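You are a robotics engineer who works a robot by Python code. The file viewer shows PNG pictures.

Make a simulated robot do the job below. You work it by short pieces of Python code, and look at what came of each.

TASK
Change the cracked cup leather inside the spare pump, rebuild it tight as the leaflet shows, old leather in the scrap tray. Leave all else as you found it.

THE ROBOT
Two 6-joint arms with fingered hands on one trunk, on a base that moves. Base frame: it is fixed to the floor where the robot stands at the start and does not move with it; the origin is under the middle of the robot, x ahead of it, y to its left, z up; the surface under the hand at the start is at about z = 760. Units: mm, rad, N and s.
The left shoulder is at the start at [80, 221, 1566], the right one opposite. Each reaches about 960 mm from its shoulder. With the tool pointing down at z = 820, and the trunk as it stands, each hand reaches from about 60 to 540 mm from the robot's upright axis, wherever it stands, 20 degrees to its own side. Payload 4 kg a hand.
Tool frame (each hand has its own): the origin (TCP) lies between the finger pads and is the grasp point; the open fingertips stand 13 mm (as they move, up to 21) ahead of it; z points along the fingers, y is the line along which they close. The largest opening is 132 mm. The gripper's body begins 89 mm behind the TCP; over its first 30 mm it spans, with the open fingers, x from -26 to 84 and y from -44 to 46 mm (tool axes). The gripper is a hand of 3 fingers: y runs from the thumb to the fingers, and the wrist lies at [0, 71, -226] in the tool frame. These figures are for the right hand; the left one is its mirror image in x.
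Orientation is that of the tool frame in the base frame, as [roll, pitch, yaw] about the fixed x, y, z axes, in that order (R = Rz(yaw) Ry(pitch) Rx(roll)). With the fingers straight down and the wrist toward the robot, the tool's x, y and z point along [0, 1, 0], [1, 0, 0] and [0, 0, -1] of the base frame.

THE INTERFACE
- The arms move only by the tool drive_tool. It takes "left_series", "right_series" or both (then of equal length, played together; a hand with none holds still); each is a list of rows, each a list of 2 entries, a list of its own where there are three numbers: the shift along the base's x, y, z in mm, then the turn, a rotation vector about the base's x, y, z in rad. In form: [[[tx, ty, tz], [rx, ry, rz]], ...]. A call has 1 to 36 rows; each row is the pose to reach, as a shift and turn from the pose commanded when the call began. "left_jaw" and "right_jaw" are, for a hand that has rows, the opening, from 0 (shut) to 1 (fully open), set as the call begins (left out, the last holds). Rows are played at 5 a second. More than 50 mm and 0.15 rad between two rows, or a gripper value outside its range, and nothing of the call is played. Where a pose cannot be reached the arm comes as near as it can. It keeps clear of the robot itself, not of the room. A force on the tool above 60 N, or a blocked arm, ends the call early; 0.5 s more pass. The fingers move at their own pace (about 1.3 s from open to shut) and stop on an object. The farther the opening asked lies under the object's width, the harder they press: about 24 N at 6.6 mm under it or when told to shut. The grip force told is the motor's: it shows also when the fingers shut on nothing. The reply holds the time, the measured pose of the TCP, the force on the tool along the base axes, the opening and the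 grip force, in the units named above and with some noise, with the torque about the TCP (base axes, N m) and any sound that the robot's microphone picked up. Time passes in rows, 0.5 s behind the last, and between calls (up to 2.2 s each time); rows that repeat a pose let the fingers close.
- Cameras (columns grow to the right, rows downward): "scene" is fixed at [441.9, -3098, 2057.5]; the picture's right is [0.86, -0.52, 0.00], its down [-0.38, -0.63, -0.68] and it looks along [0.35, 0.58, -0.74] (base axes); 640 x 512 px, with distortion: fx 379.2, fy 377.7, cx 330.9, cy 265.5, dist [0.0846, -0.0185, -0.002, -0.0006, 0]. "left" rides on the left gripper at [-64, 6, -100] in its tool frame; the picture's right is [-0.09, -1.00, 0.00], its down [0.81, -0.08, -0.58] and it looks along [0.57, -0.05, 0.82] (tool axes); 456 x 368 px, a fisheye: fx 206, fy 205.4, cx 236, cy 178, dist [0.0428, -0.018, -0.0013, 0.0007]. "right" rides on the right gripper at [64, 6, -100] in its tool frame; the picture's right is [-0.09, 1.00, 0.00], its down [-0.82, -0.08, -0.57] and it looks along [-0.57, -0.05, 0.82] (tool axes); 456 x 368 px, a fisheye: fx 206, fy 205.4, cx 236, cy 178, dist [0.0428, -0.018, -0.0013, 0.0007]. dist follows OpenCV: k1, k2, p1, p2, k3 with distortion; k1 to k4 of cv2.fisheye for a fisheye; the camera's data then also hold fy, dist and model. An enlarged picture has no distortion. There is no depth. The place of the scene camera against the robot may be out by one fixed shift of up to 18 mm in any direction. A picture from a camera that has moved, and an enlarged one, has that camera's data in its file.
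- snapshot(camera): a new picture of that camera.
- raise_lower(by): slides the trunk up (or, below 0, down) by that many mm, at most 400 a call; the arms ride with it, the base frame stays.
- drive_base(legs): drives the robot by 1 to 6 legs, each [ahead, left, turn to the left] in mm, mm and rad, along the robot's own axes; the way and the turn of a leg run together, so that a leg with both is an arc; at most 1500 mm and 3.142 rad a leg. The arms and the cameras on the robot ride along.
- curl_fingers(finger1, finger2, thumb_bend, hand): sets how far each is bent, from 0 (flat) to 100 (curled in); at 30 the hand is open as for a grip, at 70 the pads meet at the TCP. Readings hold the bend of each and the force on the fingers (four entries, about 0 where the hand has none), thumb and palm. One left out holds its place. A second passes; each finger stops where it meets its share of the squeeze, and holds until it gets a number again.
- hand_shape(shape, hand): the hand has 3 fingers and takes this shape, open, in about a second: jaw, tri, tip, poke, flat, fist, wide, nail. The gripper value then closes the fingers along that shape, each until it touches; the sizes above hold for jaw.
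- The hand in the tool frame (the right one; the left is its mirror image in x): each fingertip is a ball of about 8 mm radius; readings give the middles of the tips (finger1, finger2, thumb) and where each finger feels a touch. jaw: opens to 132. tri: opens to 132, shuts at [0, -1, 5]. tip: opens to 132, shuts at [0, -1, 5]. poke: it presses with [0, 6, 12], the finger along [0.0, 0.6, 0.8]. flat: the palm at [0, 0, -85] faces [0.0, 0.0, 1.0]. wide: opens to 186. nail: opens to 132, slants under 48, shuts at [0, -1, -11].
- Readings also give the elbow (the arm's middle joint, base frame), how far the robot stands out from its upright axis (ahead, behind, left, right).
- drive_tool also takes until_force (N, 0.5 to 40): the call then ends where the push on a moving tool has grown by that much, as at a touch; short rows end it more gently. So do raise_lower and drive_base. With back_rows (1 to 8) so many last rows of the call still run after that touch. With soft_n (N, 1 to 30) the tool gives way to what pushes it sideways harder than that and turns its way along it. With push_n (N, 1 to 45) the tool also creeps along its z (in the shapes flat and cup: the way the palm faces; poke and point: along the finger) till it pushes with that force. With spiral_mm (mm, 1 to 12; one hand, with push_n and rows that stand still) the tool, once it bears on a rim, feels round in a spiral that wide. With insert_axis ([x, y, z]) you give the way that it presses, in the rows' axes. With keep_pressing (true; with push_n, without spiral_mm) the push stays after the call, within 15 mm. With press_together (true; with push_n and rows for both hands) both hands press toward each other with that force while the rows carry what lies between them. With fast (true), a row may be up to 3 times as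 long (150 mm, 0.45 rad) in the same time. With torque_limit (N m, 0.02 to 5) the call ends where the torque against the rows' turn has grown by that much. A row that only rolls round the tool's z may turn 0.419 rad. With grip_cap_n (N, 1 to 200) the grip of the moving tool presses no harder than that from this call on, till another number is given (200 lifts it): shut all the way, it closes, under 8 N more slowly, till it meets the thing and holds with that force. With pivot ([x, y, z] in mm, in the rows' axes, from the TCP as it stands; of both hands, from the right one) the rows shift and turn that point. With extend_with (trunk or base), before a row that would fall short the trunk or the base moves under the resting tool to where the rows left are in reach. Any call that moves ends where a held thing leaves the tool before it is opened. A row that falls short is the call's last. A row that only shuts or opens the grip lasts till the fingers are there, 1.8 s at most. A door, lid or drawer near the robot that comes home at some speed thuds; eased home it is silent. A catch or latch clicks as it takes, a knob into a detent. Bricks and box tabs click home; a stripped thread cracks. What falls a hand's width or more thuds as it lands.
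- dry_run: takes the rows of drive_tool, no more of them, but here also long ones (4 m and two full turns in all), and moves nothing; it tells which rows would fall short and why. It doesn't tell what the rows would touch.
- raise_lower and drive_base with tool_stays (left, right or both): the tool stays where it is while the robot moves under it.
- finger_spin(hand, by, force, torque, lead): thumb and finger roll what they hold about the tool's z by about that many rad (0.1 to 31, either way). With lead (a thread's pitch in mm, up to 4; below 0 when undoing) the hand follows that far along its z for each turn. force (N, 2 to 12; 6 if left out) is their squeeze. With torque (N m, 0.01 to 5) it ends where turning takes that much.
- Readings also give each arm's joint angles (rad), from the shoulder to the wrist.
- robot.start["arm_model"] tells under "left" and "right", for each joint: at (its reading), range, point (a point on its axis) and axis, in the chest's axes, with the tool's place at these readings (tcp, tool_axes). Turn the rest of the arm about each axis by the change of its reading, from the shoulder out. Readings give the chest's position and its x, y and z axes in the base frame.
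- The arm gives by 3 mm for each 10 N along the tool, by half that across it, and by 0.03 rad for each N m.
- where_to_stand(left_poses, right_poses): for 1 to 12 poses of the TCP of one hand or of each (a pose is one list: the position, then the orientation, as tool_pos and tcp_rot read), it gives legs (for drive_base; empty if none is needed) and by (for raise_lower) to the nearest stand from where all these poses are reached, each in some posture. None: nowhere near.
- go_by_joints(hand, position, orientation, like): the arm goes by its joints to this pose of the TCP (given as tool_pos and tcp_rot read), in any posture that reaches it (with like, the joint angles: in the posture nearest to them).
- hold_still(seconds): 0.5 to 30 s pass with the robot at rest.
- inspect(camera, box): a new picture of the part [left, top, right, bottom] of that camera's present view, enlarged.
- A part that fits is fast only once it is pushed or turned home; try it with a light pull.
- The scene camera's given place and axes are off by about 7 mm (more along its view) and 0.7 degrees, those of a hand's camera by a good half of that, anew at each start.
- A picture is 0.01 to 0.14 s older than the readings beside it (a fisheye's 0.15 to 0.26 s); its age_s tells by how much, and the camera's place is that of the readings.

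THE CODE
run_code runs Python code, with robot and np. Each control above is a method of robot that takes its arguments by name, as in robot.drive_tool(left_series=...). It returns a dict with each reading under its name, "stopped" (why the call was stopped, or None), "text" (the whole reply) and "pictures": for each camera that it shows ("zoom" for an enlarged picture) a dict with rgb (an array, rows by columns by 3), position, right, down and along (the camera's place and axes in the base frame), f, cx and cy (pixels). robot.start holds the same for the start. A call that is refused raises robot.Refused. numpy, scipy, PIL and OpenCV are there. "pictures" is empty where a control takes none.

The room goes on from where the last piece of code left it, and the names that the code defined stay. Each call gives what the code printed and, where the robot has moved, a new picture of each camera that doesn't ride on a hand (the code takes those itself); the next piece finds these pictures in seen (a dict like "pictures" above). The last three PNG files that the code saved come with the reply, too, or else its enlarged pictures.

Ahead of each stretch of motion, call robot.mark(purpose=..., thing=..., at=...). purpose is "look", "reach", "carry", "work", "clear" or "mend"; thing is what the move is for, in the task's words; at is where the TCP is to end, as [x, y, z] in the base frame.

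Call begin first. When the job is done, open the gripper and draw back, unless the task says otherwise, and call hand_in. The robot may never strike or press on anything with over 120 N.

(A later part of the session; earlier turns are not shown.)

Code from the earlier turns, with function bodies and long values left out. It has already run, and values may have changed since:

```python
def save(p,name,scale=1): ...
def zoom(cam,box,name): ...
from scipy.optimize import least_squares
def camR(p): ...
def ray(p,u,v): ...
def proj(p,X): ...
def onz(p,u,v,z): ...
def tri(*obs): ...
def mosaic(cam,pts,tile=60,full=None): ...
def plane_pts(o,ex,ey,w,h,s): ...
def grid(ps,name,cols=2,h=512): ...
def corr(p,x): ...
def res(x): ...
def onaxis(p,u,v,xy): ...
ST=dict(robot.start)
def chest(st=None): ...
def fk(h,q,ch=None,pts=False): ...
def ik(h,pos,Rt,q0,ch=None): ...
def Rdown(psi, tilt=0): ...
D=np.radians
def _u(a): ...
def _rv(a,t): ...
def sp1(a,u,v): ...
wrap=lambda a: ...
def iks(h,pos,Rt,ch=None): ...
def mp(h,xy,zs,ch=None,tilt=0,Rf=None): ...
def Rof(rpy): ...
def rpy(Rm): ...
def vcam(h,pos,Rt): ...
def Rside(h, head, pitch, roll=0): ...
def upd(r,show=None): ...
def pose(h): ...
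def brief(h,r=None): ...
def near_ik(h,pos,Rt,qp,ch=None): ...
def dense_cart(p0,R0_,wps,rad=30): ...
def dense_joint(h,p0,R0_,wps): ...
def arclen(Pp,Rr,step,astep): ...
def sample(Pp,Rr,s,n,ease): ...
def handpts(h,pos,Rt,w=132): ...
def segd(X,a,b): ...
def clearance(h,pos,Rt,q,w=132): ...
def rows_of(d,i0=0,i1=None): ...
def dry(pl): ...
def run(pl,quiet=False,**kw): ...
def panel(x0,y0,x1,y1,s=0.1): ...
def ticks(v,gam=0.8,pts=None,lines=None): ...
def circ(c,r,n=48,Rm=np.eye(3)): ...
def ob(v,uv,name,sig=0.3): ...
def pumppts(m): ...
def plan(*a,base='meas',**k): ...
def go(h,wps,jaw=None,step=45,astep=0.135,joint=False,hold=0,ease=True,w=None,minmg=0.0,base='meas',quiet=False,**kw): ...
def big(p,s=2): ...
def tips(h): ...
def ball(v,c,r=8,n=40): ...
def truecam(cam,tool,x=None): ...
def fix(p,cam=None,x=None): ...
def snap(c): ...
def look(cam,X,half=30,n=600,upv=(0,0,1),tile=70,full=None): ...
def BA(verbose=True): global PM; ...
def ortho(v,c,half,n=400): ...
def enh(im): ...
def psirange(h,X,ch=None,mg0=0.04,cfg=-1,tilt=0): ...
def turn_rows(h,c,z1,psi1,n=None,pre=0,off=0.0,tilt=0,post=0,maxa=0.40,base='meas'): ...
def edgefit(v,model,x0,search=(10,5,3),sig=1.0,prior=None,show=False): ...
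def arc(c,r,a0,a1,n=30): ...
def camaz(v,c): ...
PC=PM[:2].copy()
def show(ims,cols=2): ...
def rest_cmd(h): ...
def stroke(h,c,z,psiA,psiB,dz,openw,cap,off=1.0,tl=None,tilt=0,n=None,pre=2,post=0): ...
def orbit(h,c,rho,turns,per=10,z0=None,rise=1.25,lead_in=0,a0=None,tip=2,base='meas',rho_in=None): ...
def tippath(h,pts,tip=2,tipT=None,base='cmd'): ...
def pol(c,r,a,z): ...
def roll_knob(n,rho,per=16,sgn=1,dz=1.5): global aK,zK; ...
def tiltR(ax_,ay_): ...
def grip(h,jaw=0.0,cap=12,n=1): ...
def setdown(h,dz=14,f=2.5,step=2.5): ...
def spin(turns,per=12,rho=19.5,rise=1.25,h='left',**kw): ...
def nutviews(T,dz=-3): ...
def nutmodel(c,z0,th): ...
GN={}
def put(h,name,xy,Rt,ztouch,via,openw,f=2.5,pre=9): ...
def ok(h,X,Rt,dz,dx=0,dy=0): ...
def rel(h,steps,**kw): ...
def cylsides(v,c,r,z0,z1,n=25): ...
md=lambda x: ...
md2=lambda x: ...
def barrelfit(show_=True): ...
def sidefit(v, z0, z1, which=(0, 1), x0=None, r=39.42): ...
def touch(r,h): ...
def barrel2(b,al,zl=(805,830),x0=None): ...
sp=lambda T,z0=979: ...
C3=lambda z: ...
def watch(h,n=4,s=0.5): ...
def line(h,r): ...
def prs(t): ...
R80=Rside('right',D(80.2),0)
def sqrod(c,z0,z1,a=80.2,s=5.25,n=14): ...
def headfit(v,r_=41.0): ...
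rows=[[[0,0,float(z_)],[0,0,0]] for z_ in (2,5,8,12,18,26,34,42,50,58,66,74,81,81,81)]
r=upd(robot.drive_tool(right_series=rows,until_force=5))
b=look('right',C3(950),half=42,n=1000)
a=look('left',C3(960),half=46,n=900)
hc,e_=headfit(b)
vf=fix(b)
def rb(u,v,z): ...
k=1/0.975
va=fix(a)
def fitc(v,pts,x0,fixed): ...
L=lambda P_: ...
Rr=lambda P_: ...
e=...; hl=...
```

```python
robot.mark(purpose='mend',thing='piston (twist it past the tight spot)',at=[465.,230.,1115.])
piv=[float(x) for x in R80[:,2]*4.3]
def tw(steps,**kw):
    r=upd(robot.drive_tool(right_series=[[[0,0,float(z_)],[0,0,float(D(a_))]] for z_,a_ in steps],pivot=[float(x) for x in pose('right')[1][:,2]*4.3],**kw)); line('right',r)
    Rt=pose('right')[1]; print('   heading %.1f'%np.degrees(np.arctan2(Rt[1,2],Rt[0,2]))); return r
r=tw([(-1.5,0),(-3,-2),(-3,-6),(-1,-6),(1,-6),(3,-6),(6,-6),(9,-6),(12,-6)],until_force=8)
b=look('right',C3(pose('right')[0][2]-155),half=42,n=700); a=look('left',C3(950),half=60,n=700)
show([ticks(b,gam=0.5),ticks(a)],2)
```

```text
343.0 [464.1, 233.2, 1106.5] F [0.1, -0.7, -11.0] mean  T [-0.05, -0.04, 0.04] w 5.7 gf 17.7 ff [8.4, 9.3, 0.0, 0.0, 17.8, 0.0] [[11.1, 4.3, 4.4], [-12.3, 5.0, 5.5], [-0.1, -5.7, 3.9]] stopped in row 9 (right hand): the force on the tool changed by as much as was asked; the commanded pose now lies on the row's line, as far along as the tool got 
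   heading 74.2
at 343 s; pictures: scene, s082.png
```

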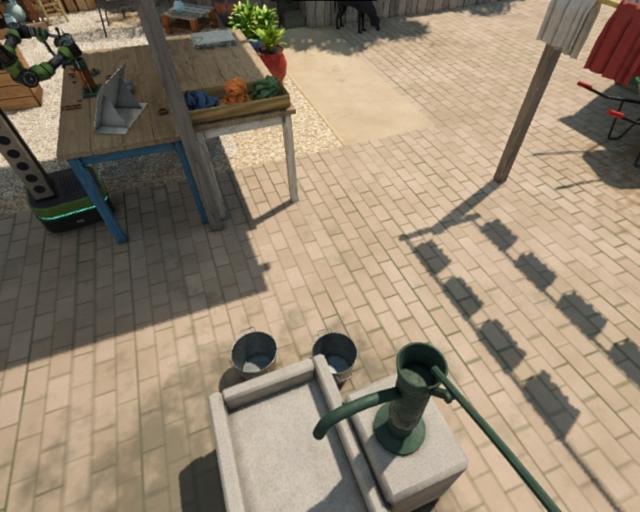

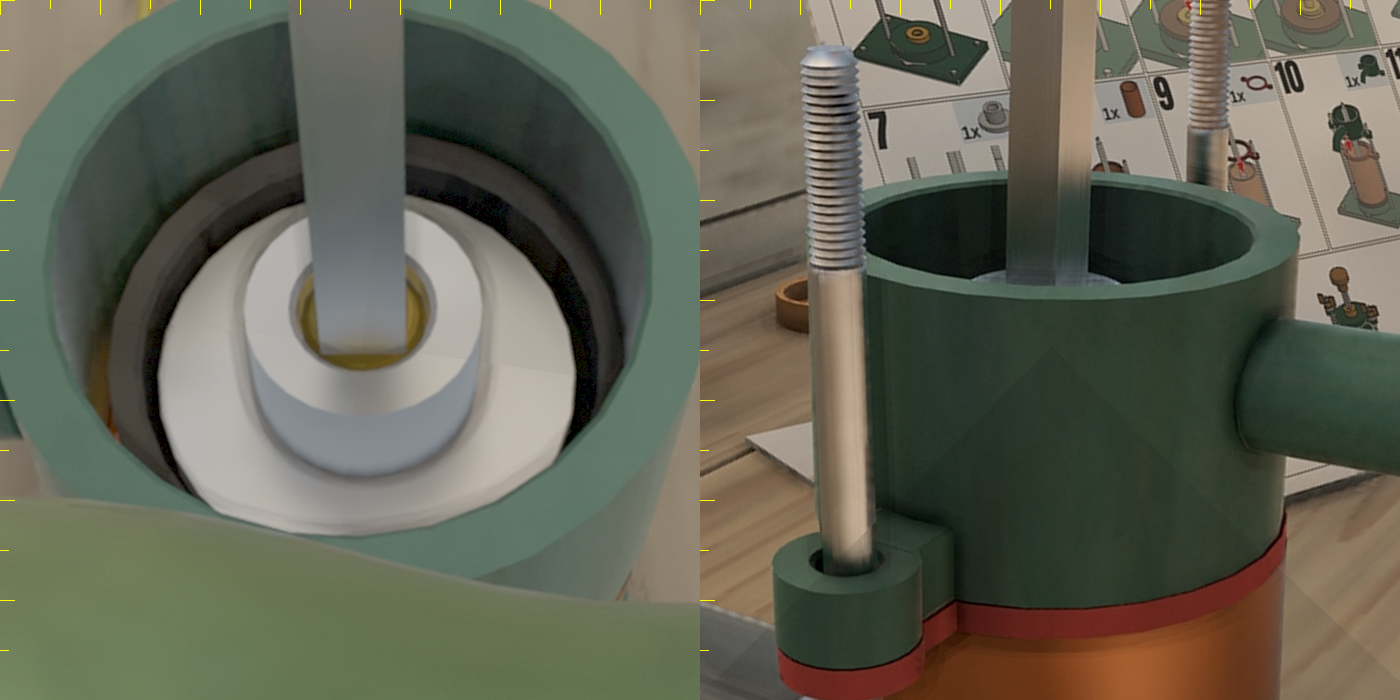

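```python
robot.mark(purpose='mend',thing='piston (back on its seat, so the head can come off)',at=[float(x) for x in GN['piston'][0]])
p_,R_=pose('right')
r=go('right',[(np.array([464.8,230.3,1099.]),R80)],step=4,astep=0.04,quiet=True,hold=2); line('right',r)
r=go('right',[(np.array([464.8,230.0,1003.]),R80)],step=10,quiet=True,until_force=4); line('right',r)
b=look('right',C3(940),half=50,n=700); a=look('left',C3(950),half=100,n=700)
show([ticks(b,gam=0.5),ticks(a)],2)
```

```text
344.2 [464.7, 229.6, 1100.5] F [-1.1, 0.3, -5.8] mean [0.16, 0.33, -6.29] T [0.01, -0.03, 0.02] w 5.5 gf 17.7 ff [9.3, 8.4, 0.1, 0.1, 17.8, 0.1] [[10.2, 4.1, 4.4], [-11.3, 5.2, 4.5], [0.3, -6.0, 4.0]]  
348.9 [464.9, 228.9, 1008.7] F [0.7, 0.3, -1.9] mean  T [-0.01, 0.01, -0.02] w 5.5 gf 17.2 ff [9.2, 8.4, 0.1, 0.0, 17.2, 0.0] [[10.7, 4.6, 5.5], [-12.4, 5.5, 4.9], [0.1, -5.4, 4.9]] stopped in row 12 (right hand): the force on the tool changed by as much as was asked; the commanded pose now lies on the row's line, as far along as the tool got
at 349 s; pictures: scene, s083.png
```

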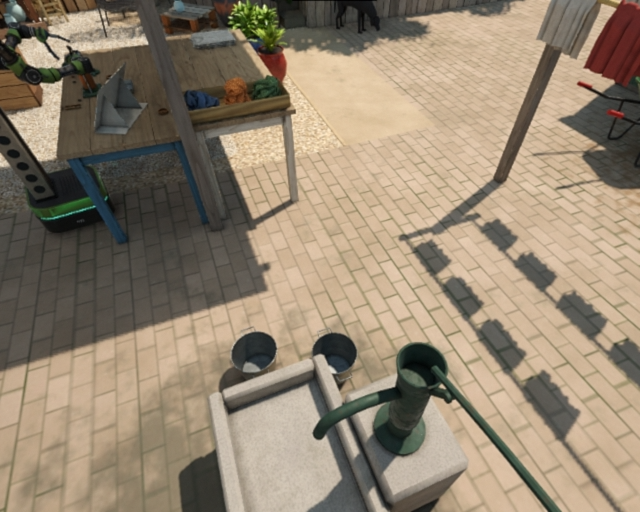

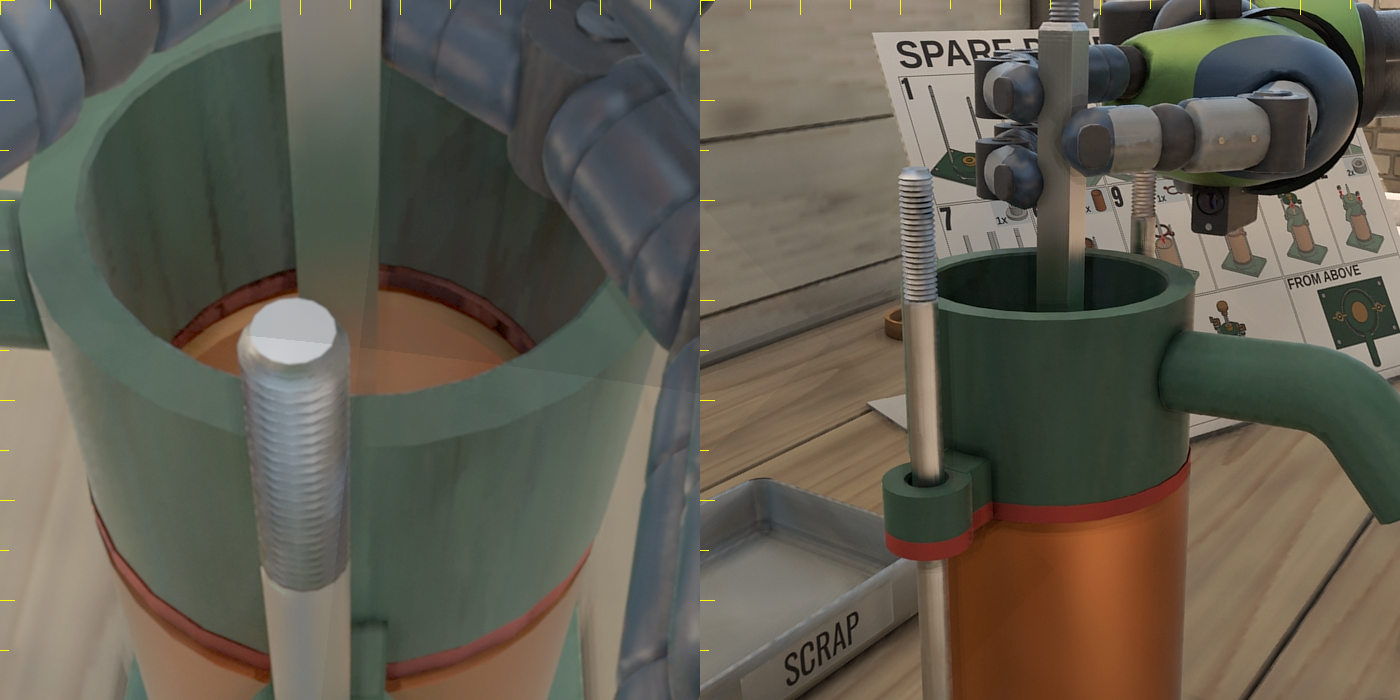

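```python
e170=np.array([np.cos(D(170.2)),np.sin(D(170.2)),0]); n170=np.array([-e170[1],e170[0],0])
SPO=lambda r_,z: C3(z)+e170*r_
a=look('left',SPO(75,940),half=50,n=900); va=fix(a)
def tube(v,P0,P1,r_,n=16):
    d=_u(P1-P0); o=fix(v)['position']; s=_u(np.cross(d,(P0+P1)/2-o))
    return [np.array([P0+(P1-P0)*u+sg*r_*s for u in np.linspace(0,1,n)]) for sg in (1,-1)]
x1,e1=edgefit(a,lambda x:tube(a,SPO(50,x[0]),SPO(76,x[1]),x[2]),[949,947,10.5],search=(25,12,5)); print(x1,e1)
hz,e2=edgefit(a,lambda x:[arc(C3(x[0]),41,D(115),D(175),25)],[971],search=(15,6,3)); gz,e3=edgefit(a,lambda x:[arc(C3(x[0]),41,D(115),D(165),25)],[921.5],search=(12,6,3)); print('top',hz,'bottom',gz)
show([ticks(a,lines=tube(a,SPO(50,x1[0]),SPO(76,x1[1]),x1[2])+[arc(C3(hz[0]),41,D(115),D(175),25),arc(C3(gz[0]),41,D(115),D(165),25)],pts=[SPO(r_,z) for r_ in (41,60,80,100,120) for z in (920,930,940,950)])],1)
```

```text
[951.46 952.63  10.9 ] 0.3886364917555058
top [971.18] bottom [921.05]
at 349 s; pictures: s084.png
```

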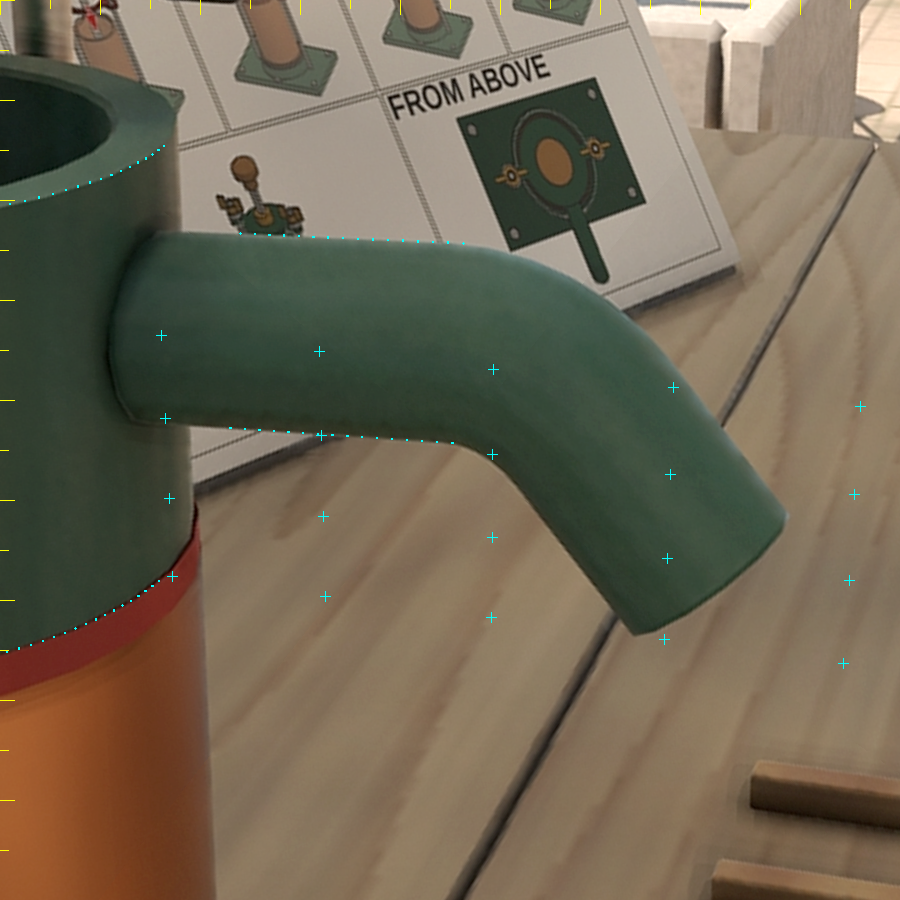

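```python
pR,RR=pose('right')
TT=lambda x,y,z: pR+RR@np.array([x,y,z])
a=look('left',TT(0,20,-130),half=150,n=900)
ln=[np.array([TT(x,0,z) for z in np.arange(0,-240,-10)]) for x in (-60,-40,0,40)]
show([ticks(a,lines=ln,pts=[TT(0,71,-226),TT(0,0,-89),TT(64,6,-100)]),big(snap('left'))],2)
q0=np.array(ST['right_joint angles'])
for rho in (10,-10):
    Rh_=Rside('right',D(80.2),D(22),D(rho)); print(rho,Rh_[:,1].round(2),[(z,round(near_ik('right',C3(z),Rh_,q0)[1],2)) for z in (936,1000,1080)])
RH=lambda H_,p=22,ro=-10: Rside('right',D(H_),D(p),D(ro))
for S in ((440,30),(420,-50),(400,-120),(380,-150),(340,-200),(300,-220)):
    print(S,[(H_,round(near_ik('right',np.array([S[0],S[1],778.]),RH(H_),q0)[1],2)) for H_ in (0,15,30,45,60,80)])
```

```text
10 [ 0.96 -0.23 -0.16] [(936, 0.43), (1000, 0.39), (1080, 0.35)]
-10 [ 0.98 -0.1   0.16] [(936, 0.38), (1000, 0.3), (1080, 0.22)]
(440, 30) [(0, 0.9), (15, 0.86), (30, 0.89), (45, 0.8), (60, 0.49), (80, 0.21)]
(420, -50) [(0, 0.73), (15, 0.73), (30, 0.8), (45, 0.54), (60, 0.28), (80, 0.05)]
(400, -120) [(0, 0.62), (15, 0.67), (30, 0.57), (45, 0.29), (60, 0.09), (80, -0.08)]
(380, -150) [(0, 0.57), (15, 0.64), (30, 0.42), (45, 0.18), (60, 0.01), (80, -0.14)]
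(340, -200) [(0, 0.52), (15, 0.36), (30, 0.15), (45, -0.01), (60, -0.13), (80, -0.23)]
(300, -220) [(0, 0.27), (15, 0.11), (30, -0.02), (45, -0.13), (60, -0.21), (80, -0.28)]
at 349 s; pictures: s085.png
```

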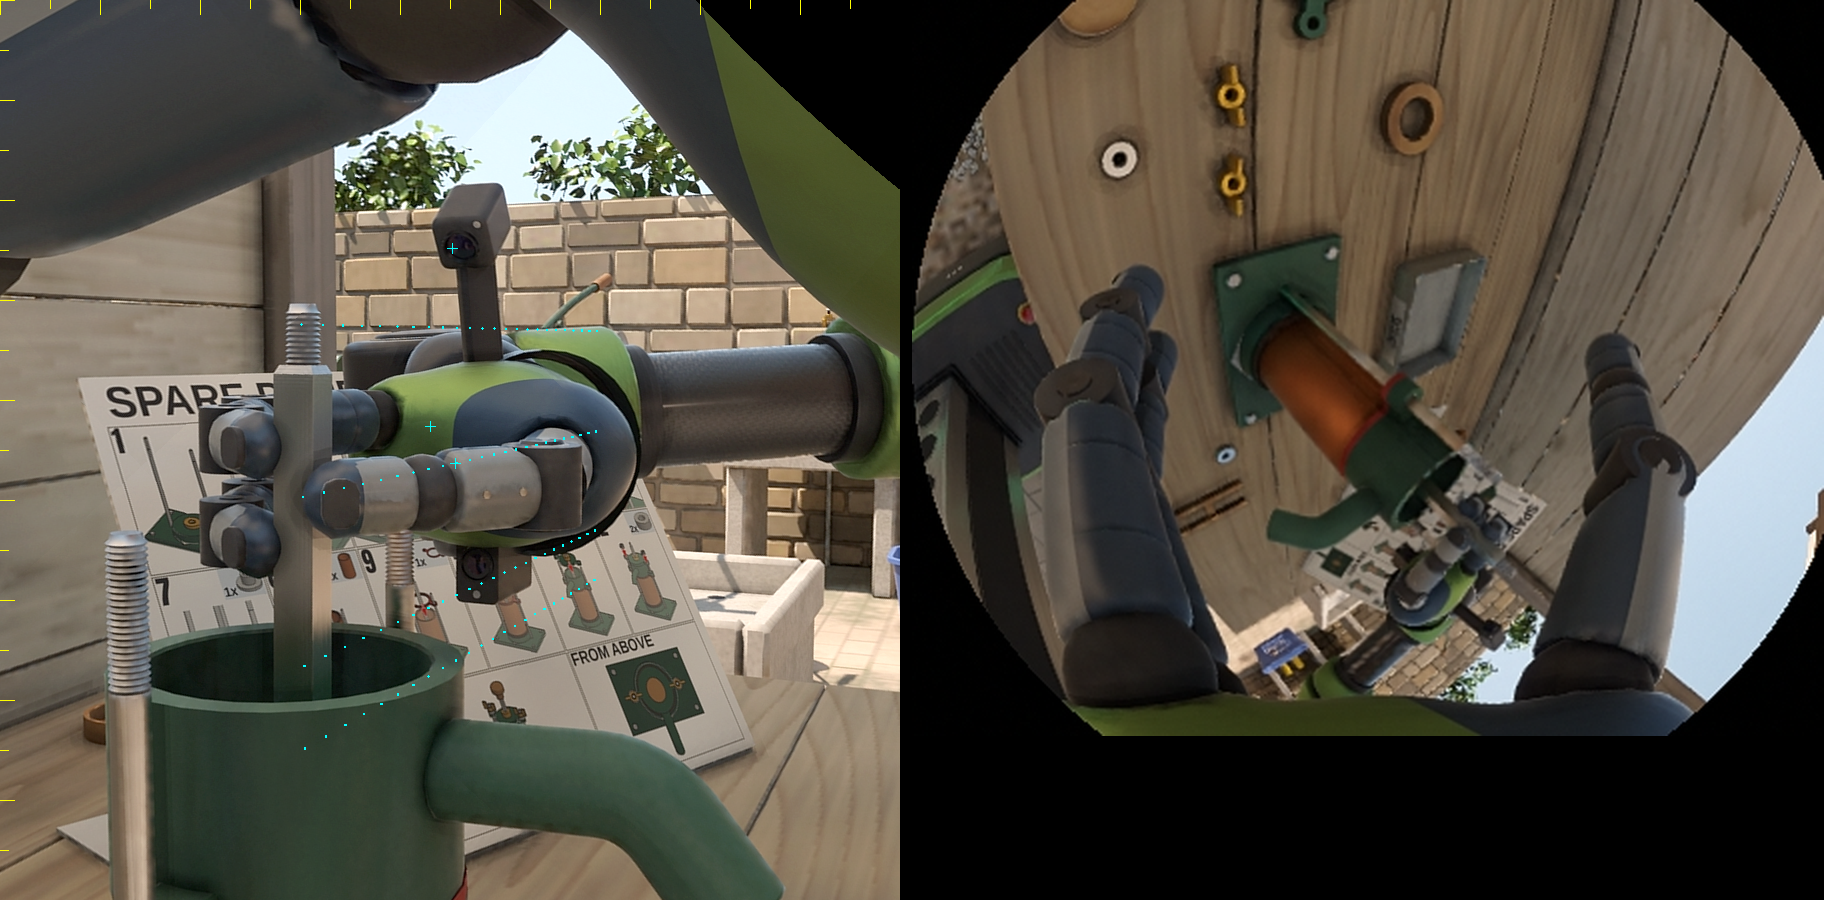

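```python
r=upd(robot.drive_tool(right_series=[[[0,0,-0.7],[0,0,0]]]*2)); line('right',r)
robot.mark(purpose='clear',thing='piston rod',at=[460.,200.,1005.])
r=upd(robot.drive_tool(right_series=[[[0,0,0],[0,0,0]]],right_jaw=30/132,grip_cap_n=200)); line('right',r)
RHd=RH(76.3); h80=np.array([np.cos(D(80.2)),np.sin(D(80.2)),0])
gH=C3(936.3)-4.5*RHd[:,2]
robot.mark(purpose='reach',thing='head',at=[float(x) for x in gH])
r=go('right',[(C3(1006)-40*h80,RH(79,6,-3),12),(gH-33*h80+[0,0,25],RHd,10),(gH-31*h80,RHd)],jaw=98/132,step=22,astep=0.09,until_force=5)
a=look('left',SPO(40,940),half=55,n=800); b=look('right',C3(940),half=75,n=800)
show([ticks(a,lines=[ball(a,t) for t in tips('right')]+[circ(C3(969),41,90)]),ticks(b,lines=[ball(b,t) for t in tips('right')]+[circ(C3(969),41,90)]+tube(b,SPO(45,949.3),SPO(78,949.3),10.9))],2); print(tips('right').round(1))
```

```text
349.5 [465.6, 229.5, 1007.7] F [-0.5, 0.6, -1.3] mean  T [0.0, 0.03, 0.01] w 5.5 gf 17.8 ff [9.2, 8.6, 0.1, 0.1, 17.1, 0.1] [[10.6, 4.2, 5.1], [-12.1, 5.6, 5.3], [0.2, -5.7, 3.8]]  
351.2 [465.4, 229.4, 1007.9] F [0.1, 0.6, 0.6] mean [0.38, -0.02, -0.68] T [-0.03, -0.02, -0.01] w 31.4 gf 0.1 ff [0.0, 0.1, 0.0, 0.1, 0.0, 0.0]   
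right rows 8 min margin 0.34@2 max dq 0.10 q [-0.47  0.19  0.    1.42  1.17 -1.63  0.15] {'pump': 12, 'rod': 40, 'rodA': 19, 'spout': 10}
right t 355.8 pos [461.1 197.8 938.9] rpy [156.8 -66.1 101.5] F [-0.3, 0.1, 0.3] T [0.03, 0.01, -0.03] w 97.8 gf 0.1 ff [0.0, 0.1, 0.1, 0.0, 0.0, 0.0] | stopped: None
   ["right joints allow a turn about the tool's z of: [2.793, -3.316]", 'stops so far: 2, the hardest at 91 N']
[[515.1 197.3 957.2]
 [518.4 188.7 935.2]
 [405.8 211.5 928. ]]
at 356 s; pictures: scene, s086.png
```

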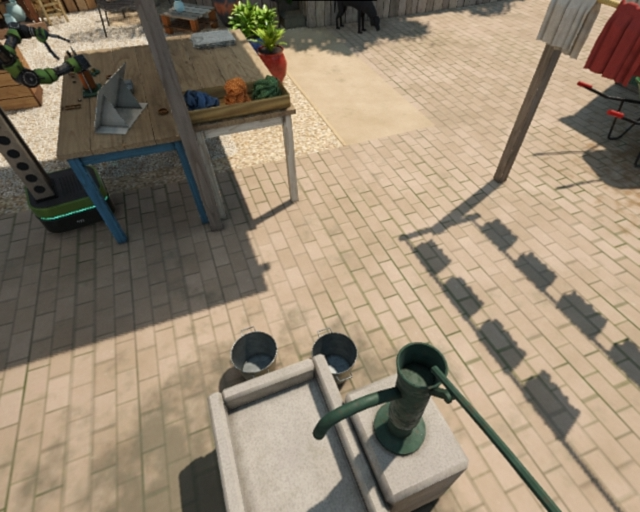

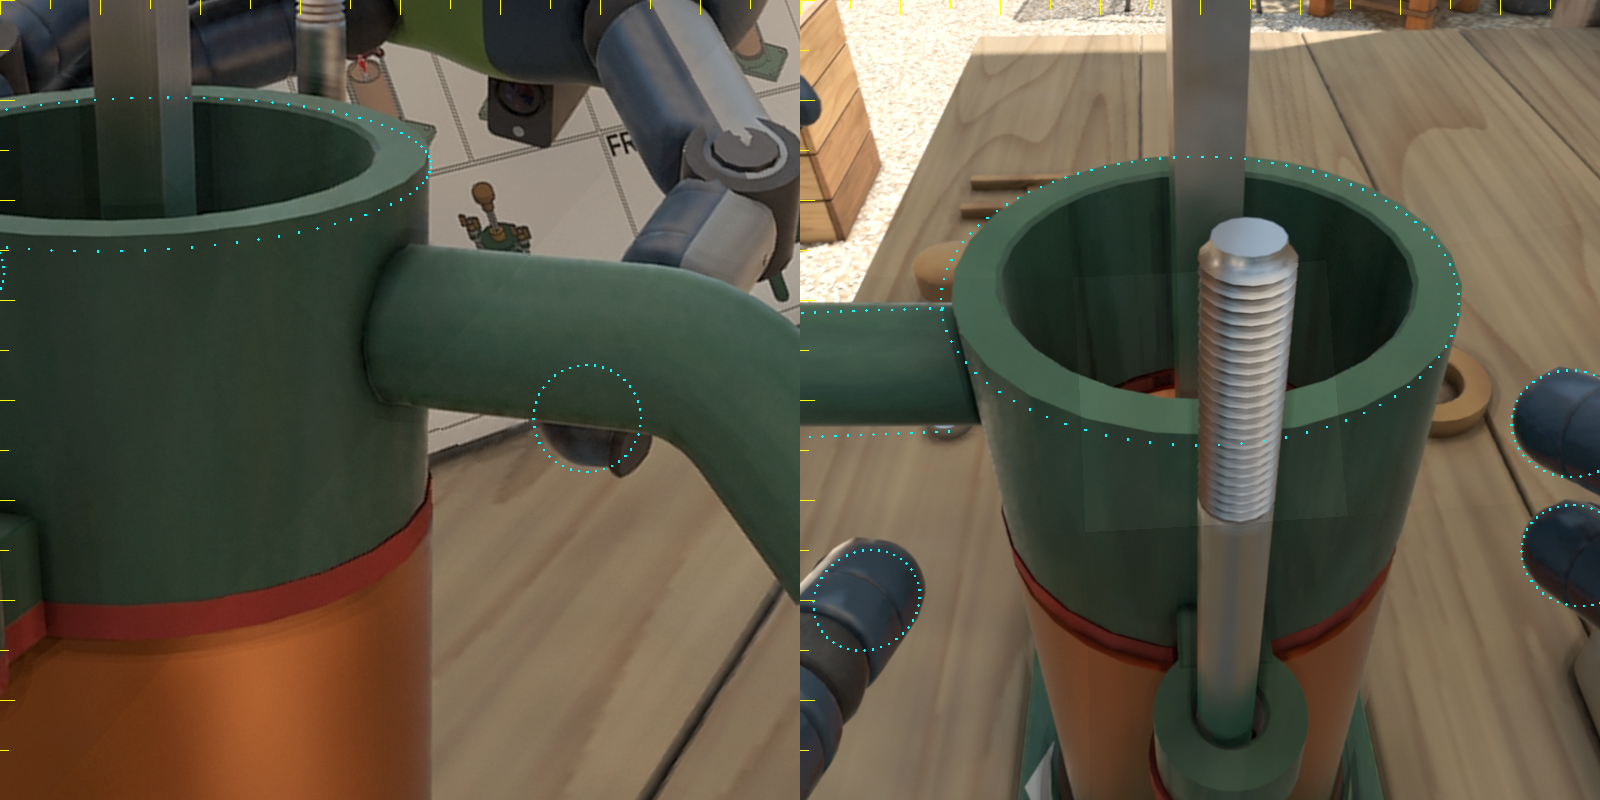

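```python
p_=pose('right')[0]
tg=p_+32*h80+0.6*RHd[:,1]*[1,1,0]+[0,0,-0.5]
r=go('right',[(tg,RHd)],step=9,until_force=3,quiet=True,jaw=92/132,hold=1); line('right',r)
def headviews():
    a=look('left',SPO(40,940),half=55,n=800); b=look('right',C3(940),half=75,n=800)
    show([ticks(a,lines=[ball(a,t) for t in tips('right')]+[circ(C3(969),41,90)]),ticks(b,lines=[ball(b,t) for t in tips('right')]+[circ(C3(969),41,90)]+tube(b,SPO(45,949.3),SPO(78,949.3),10.9))],2); print(tips('right').round(1))
headviews()
```

```text
357.6 [465.2, 228.4, 937.4] F [0.0, 0.6, 0.1] mean  T [-0.01, 0.02, 0.01] w 90.6 gf 0.1 ff [0.0, 0.0, 0.0, 0.0, 0.1, 0.0]   
[[518.1 228.1 955. ]
 [520.  219.2 933. ]
 [412.4 241.9 927.6]]
at 358 s; pictures: scene, s087.png
```

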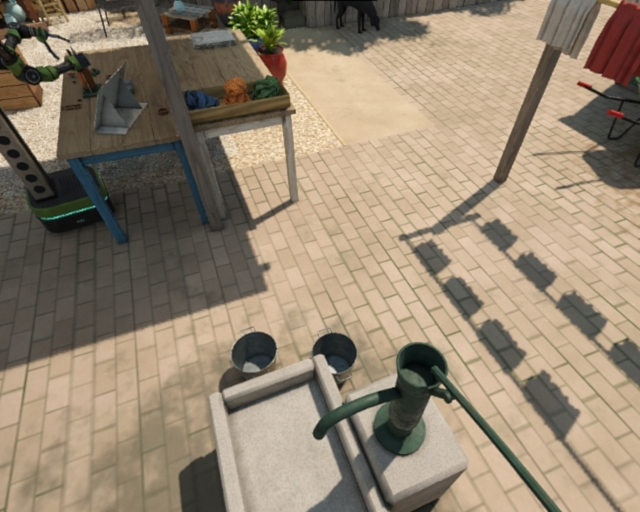

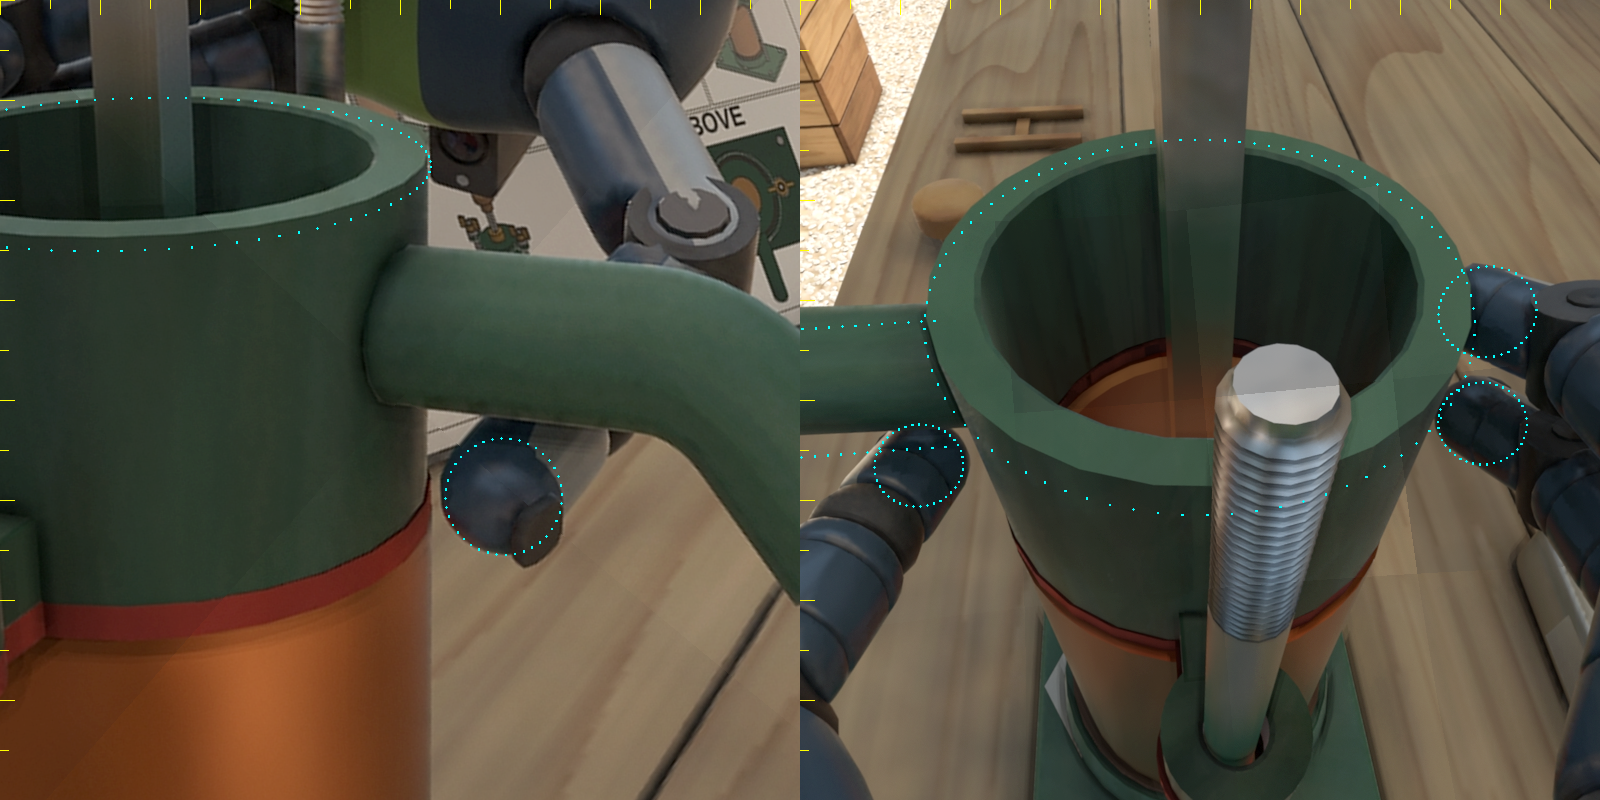

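```python
d_=3.3*h80+np.array([0.7,-0.1,1.8])
r=upd(robot.drive_tool(right_series=[[[float(x) for x in d_],[0,0,0]]]*2)); line('right',r)
r=upd(robot.drive_tool(right_series=[[[0,0,0],[0,0,0]]],right_jaw=68/132,grip_cap_n=7.5)); line('right',r)
r=watch('right',3); print(ST['right_fingertips'])
headviews()
```

```text
358.2 [467.0, 232.7, 938.4] F [0.5, -0.8, -0.1] mean  T [-0.01, -0.02, 0.02] w 90.6 gf 0.0 ff [0.0, 0.0, 0.0, 0.1, 0.2, 0.1]   
359.1 [466.6, 233.0, 938.3] F [0.1, 0.3, 0.3] mean [0.03, 0.13, 0.1] T [0.0, 0.01, 0.05] w 72.7 gf 7.3 ff [3.4, 3.2, 0.1, 0.0, 7.4, 0.0] [[12.1, 40.7, 4.0], [-10.8, 39.3, 4.1], [-0.5, -41.7, 2.1]]  
359.6 [466.7, 232.9, 938.3] F [0.3, -0.1, -0.6] mean [-0.65, 0.31, 0.06] T [0.0, -0.02, -0.01] w 72.7 gf 7.6 ff [3.8, 3.4, 0.0, 0.1, 8.3, 0.0] [[12.0, 41.2, 3.7], [-11.1, 39.9, 5.7], [0.5, -42.5, 1.9]]  
360.1 [466.8, 233.0, 938.3] F [-1.4, 0.6, 0.0] mean [-0.35, 0.02, -0.24] T [0.01, 0.03, 0.03] w 72.7 gf 7.2 ff [3.8, 3.2, 0.0, 0.0, 8.3, 0.1] [[12.6, 41.0, 3.7], [-10.3, 39.9, 4.9], [-0.2, -41.9, 2.2]]  
360.6 [466.8, 233.0, 938.3] F [-0.9, 0.2, -1.1] mean [-0.34, 0.27, 0.07] T [0.01, -0.02, 0.02] w 72.7 gf 7.7 ff [3.8, 3.3, 0.1, 0.1, 8.4, 0.0] [[11.2, 40.1, 4.2], [-10.7, 39.7, 4.9], [0.2, -42.4, 2.5]]  
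[[12.2, 45.6, 4.6], [-12.1, 46.0, 6.8], [-0.7, -45.2, 3.0]]
[[511.2 234.4 955. ]
 [514.  226.7 932. ]
 [423.5 243.  929.3]]
at 361 s; pictures: scene, s088.png
```

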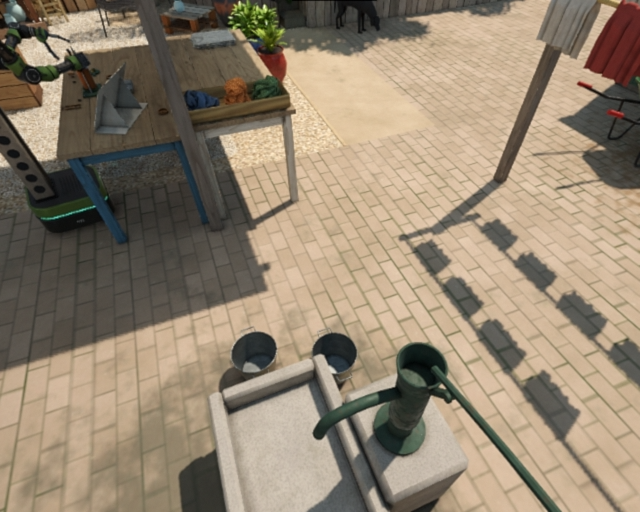

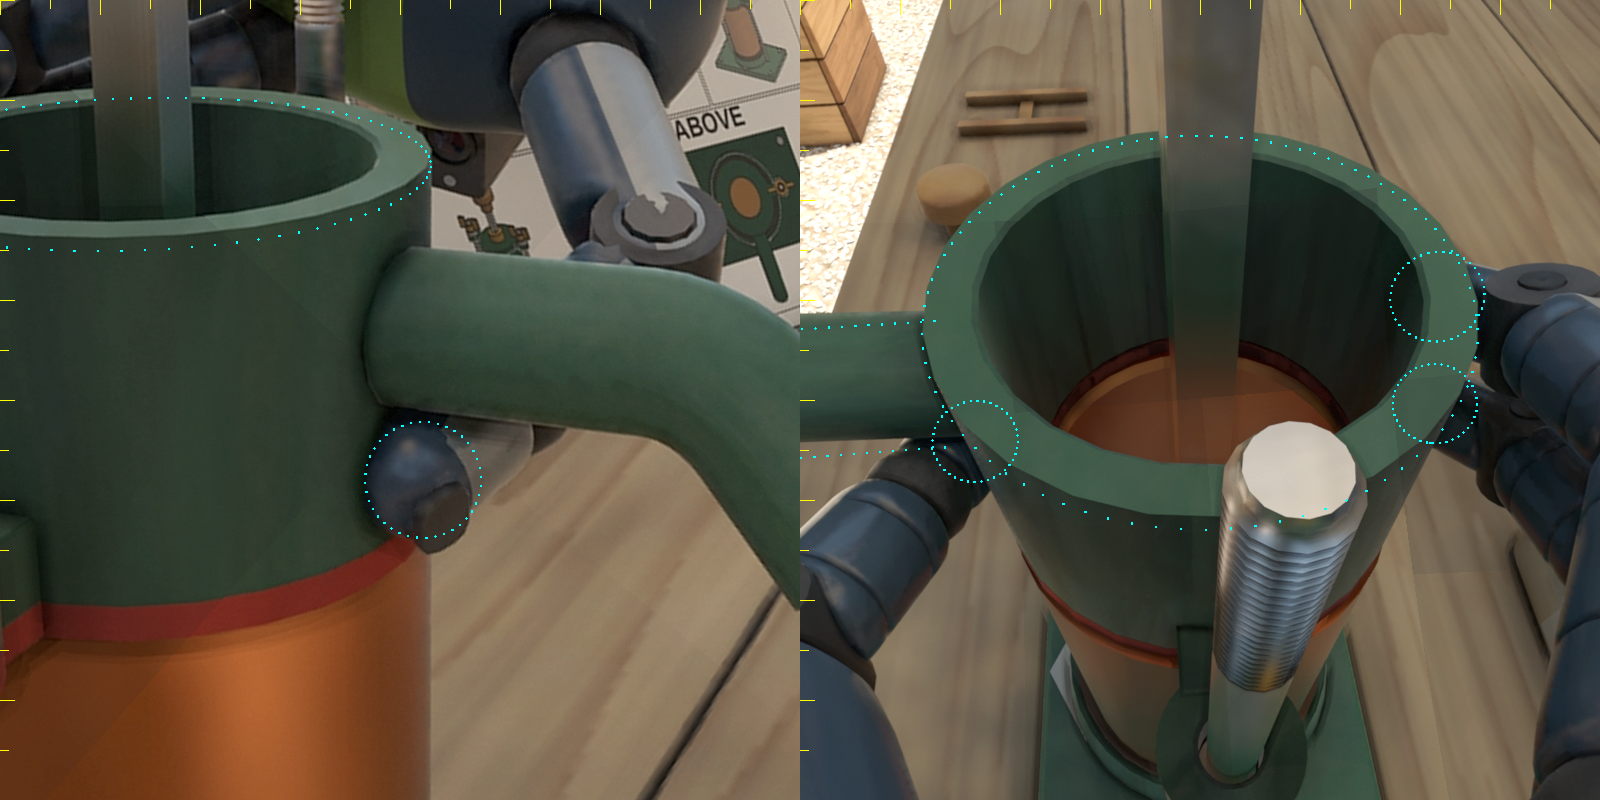

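```python
GN['head']=pose('right')
robot.mark(purpose='carry',thing='head',at=[400.,-120.,778.])
for i in range(3):
    r=upd(robot.drive_tool(right_series=[[[0,0,1.5],[0,0,0]],[[0,0,3.],[0,0,0]],[[0,0,3.],[0,0,0]],[[0,0,3.],[0,0,0]]])); line('right',r)
    if r['stopped'] or sum(ST['right_finger forces'])<3: break
print(ST['right_fingertips']); headviews()
```

```text
361.5 [467.3, 233.6, 938.3] F [-1.3, -0.7, -7.1] mean [-1.18, -0.44, -5.64] T [-0.04, -0.16, 0.06] w 73.2 gf 7.9 ff [3.6, 3.1, 0.0, 0.0, 11.1, 0.0] [[12.9, 41.3, 4.1], [-11.3, 40.0, 4.8], [1.9, -43.0, 0.2]]  
362.4 [467.2, 233.5, 945.9] F [-0.9, -0.1, -8.3] mean [-0.33, 0.33, -8.73] T [-0.12, -0.22, 0.01] w 73.2 gf 7.7 ff [3.8, 3.3, 0.0, 0.0, 11.5, 0.0] [[12.1, 41.1, 4.1], [-11.7, 40.2, 4.7], [1.5, -43.6, -0.6]]  
363.5 [466.0, 233.7, 947.8] F [-0.5, -0.4, -8.2] mean [-0.64, 1.0, -8.46] T [-0.06, -0.19, 0.09] w 73.3 gf 7.2 ff [3.8, 3.0, 0.1, 0.0, 11.9, 0.0] [[11.6, 41.2, 4.2], [-10.0, 39.0, 4.5], [1.7, -44.0, 0.5]]  
[[12.3, 44.0, 5.3], [-12.1, 46.0, 6.8], [-0.7, -45.2, 3.0]]
[[508.9 236.2 964.3]
 [513.3 227.4 941.8]
 [422.8 243.6 938.6]]
at 363 s; pictures: scene, s089.png
```

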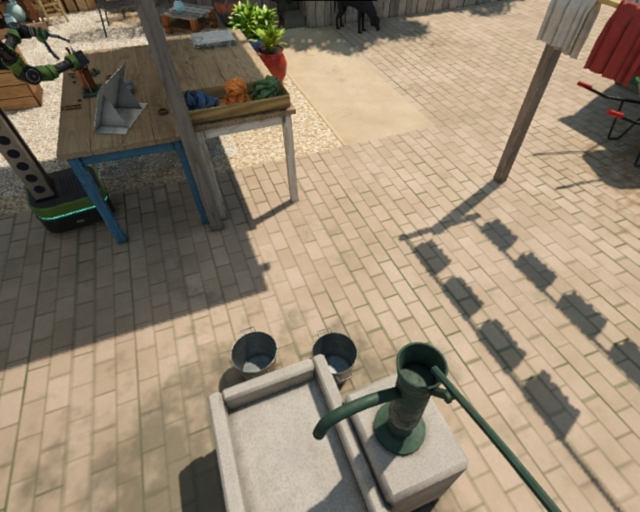

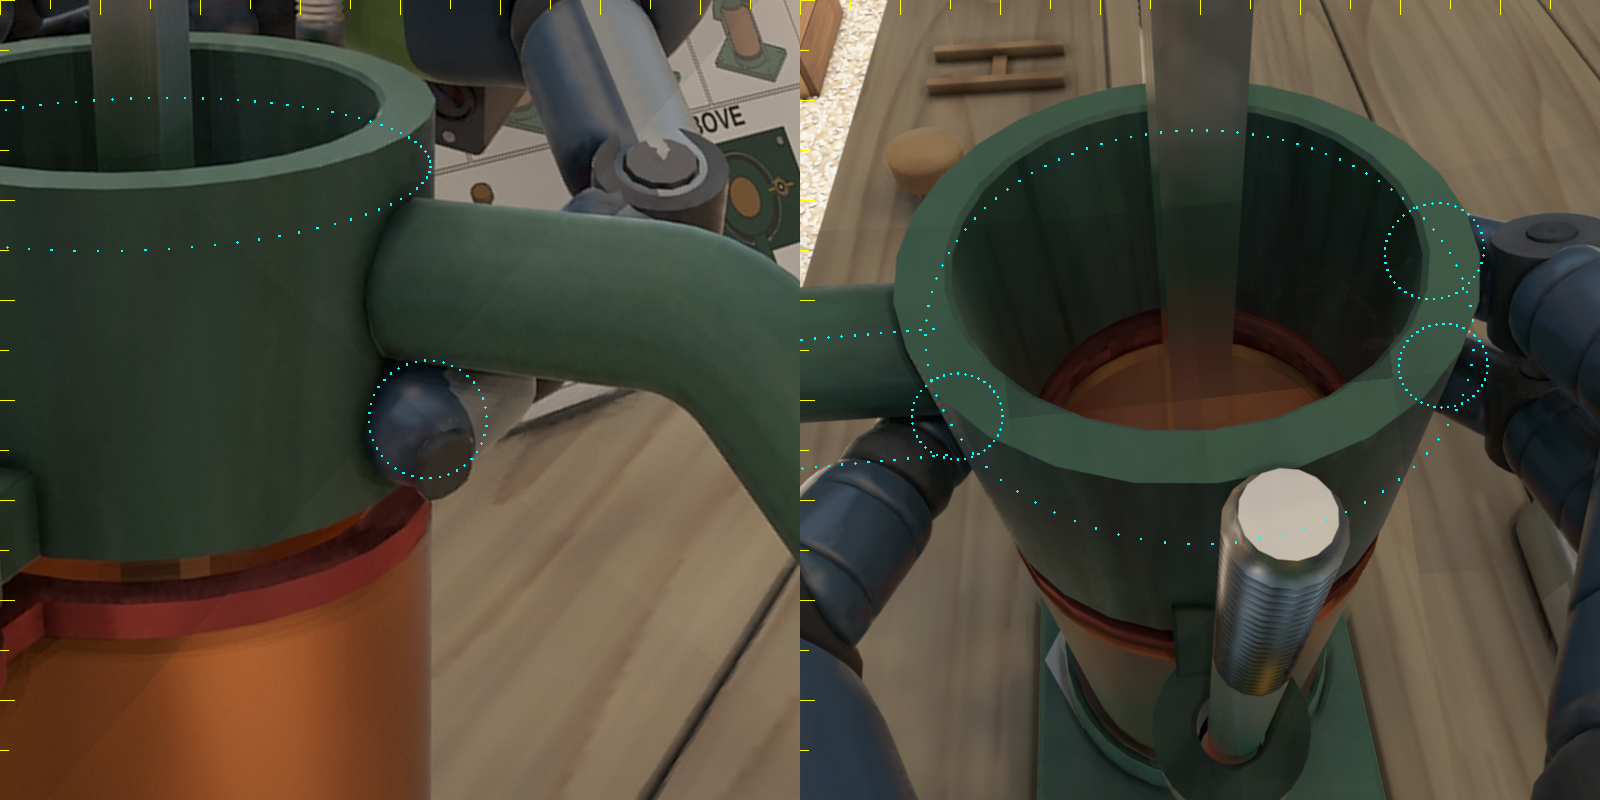

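```python
r=upd(robot.drive_tool(right_series=[[[0,0,0],[0,0,0]]]*3,grip_cap_n=10.5)); line('right',r)
r=watch('right',2)
ok=min(ST['right_finger forces'][:2])>2.5
if ok:
    zs=[3,8,14]+list(np.linspace(22,85,8))
    r=upd(robot.drive_tool(right_series=[[[0,0,float(z_)],[0,0,0]] for z_ in zs],until_force=6)); line('right',r)
a=look('left',C3(1010),half=90,n=800); b=look('right',pose('right')[0]+[0,0,5],half=75,n=800)
show([ticks(a),ticks(b)],2)
```

```text
364.1 [466.2, 233.8, 948.0] F [-0.2, 1.0, -8.7] mean [-0.89, 0.78, -8.65] T [-0.02, -0.23, 0.08] w 71.0 gf 10.9 ff [4.9, 4.8, 0.2, 0.0, 14.7, 0.0] [[11.8, 40.8, 3.4], [-11.0, 38.9, 3.7], [1.7, -43.5, -1.4]]  
364.6 [466.1, 233.8, 948.0] F [-0.2, 0.5, -8.8] mean [-1.24, 0.94, -8.45] T [-0.05, -0.2, 0.08] w 71.2 gf 10.6 ff [4.9, 4.7, 0.1, 0.1, 14.7, 0.0] [[11.7, 41.0, 4.2], [-10.7, 38.5, 4.6], [2.2, -43.4, -0.7]]  
365.1 [466.1, 233.8, 948.0] F [-1.1, 1.6, -8.5] mean [-0.58, 0.77, -8.51] T [-0.04, -0.19, 0.06] w 71.2 gf 10.6 ff [4.9, 4.8, 0.0, 0.0, 14.7, 0.0] [[12.0, 40.9, 4.3], [-11.0, 39.5, 3.9], [2.3, -42.8, -0.2]]  
369.3 [467.2, 234.9, 1032.0] F [0.1, 0.4, -8.2] mean  T [-0.04, -0.23, 0.0] w 71.3 gf 10.8 ff [5.2, 4.7, 0.1, 0.0, 15.9, 0.0] [[11.9, 41.0, 4.0], [-11.3, 38.9, 3.5], [2.0, -42.4, -0.6]]
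at 369 s; pictures: scene, s090.png
```

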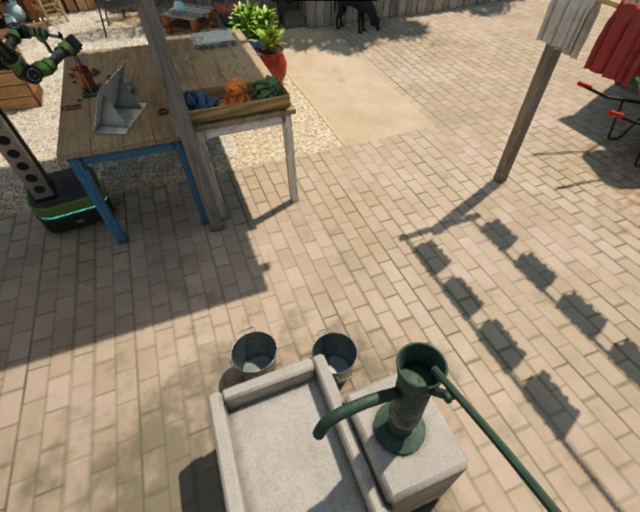

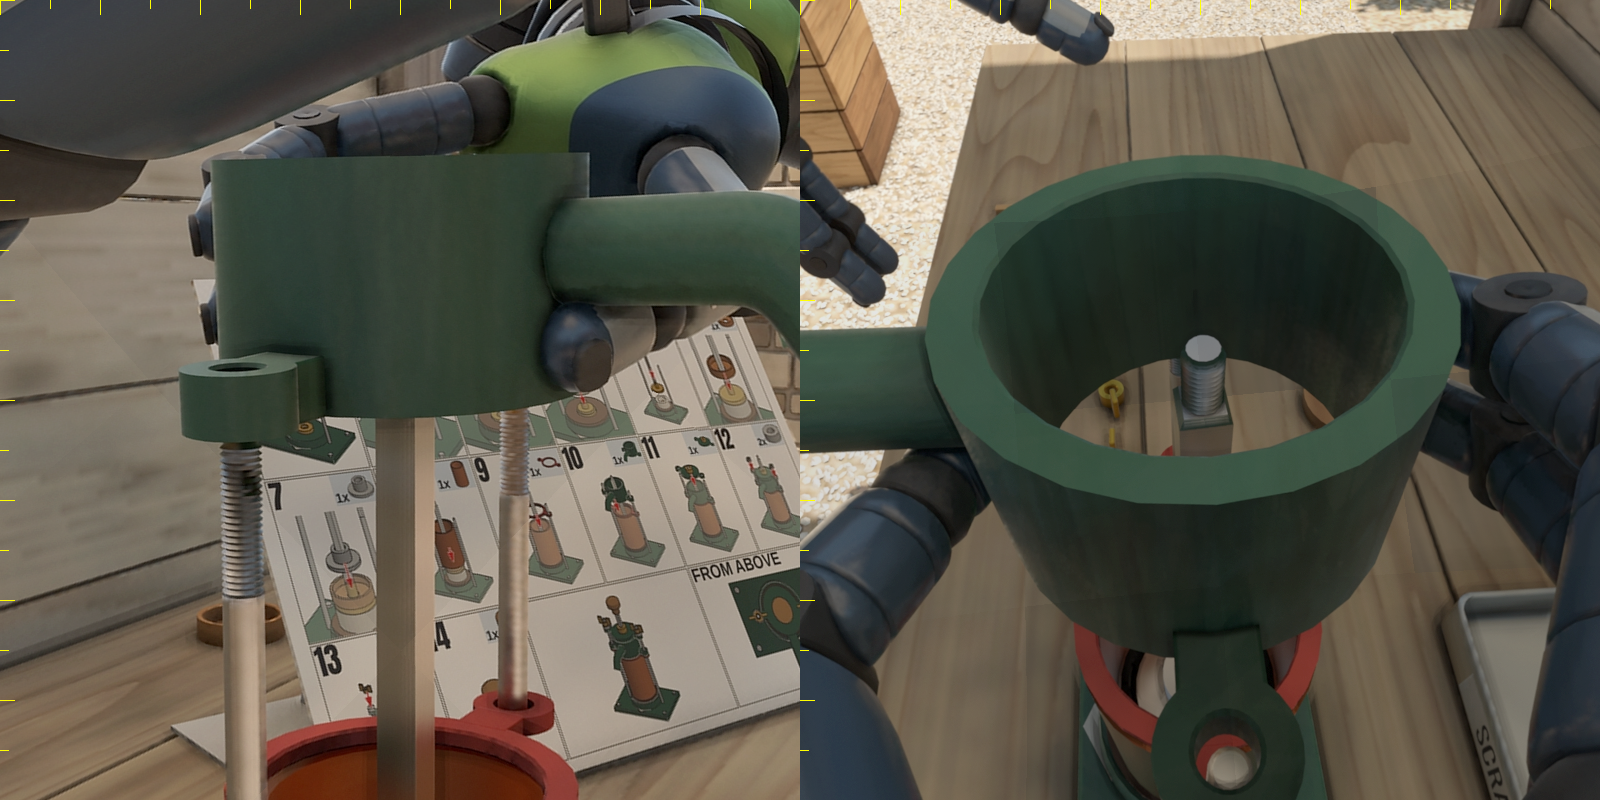

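```python
HEADREF=dict(a=a,b=b,pose=pose('right'))
p_,R_=pose('right')
RHp=RH(20)
tgt=np.array([395,-110,790.])
r=go('right',[(p_+[0,0,54],RHd)],step=14,quiet=True); line('right',r); assert not r['stopped']
a=look('left',C3(1055),half=70,n=600)
p_=pose('right')[0]
pl=plan(right=[(p_+[-20,-130,0],RH(62),50),(tgt+[0,0,130],RHp,70),(tgt,RHp)],step=30,astep=0.09,w=72)
dry(pl); show([ticks(a)],1)
```

```text
371.0 [468.5, 234.4, 1086.9] F [0.8, -0.7, -8.6] mean  T [-0.1, -0.18, 0.03] w 71.3 gf 10.6 ff [5.2, 4.8, 0.0, 0.0, 16.0, 0.1] [[11.7, 40.9, 4.8], [-10.9, 39.5, 4.2], [1.6, -42.8, -1.3]]  
right rows 19 min margin 0.28@0 max dq 0.11 q [ 0.16 -0.48  0.    1.6   1.31 -1.14 -0.2 ] {'rod': 37, 'table': 12}
['every row is in reach']
at 371 s; pictures: scene, s091.png
```

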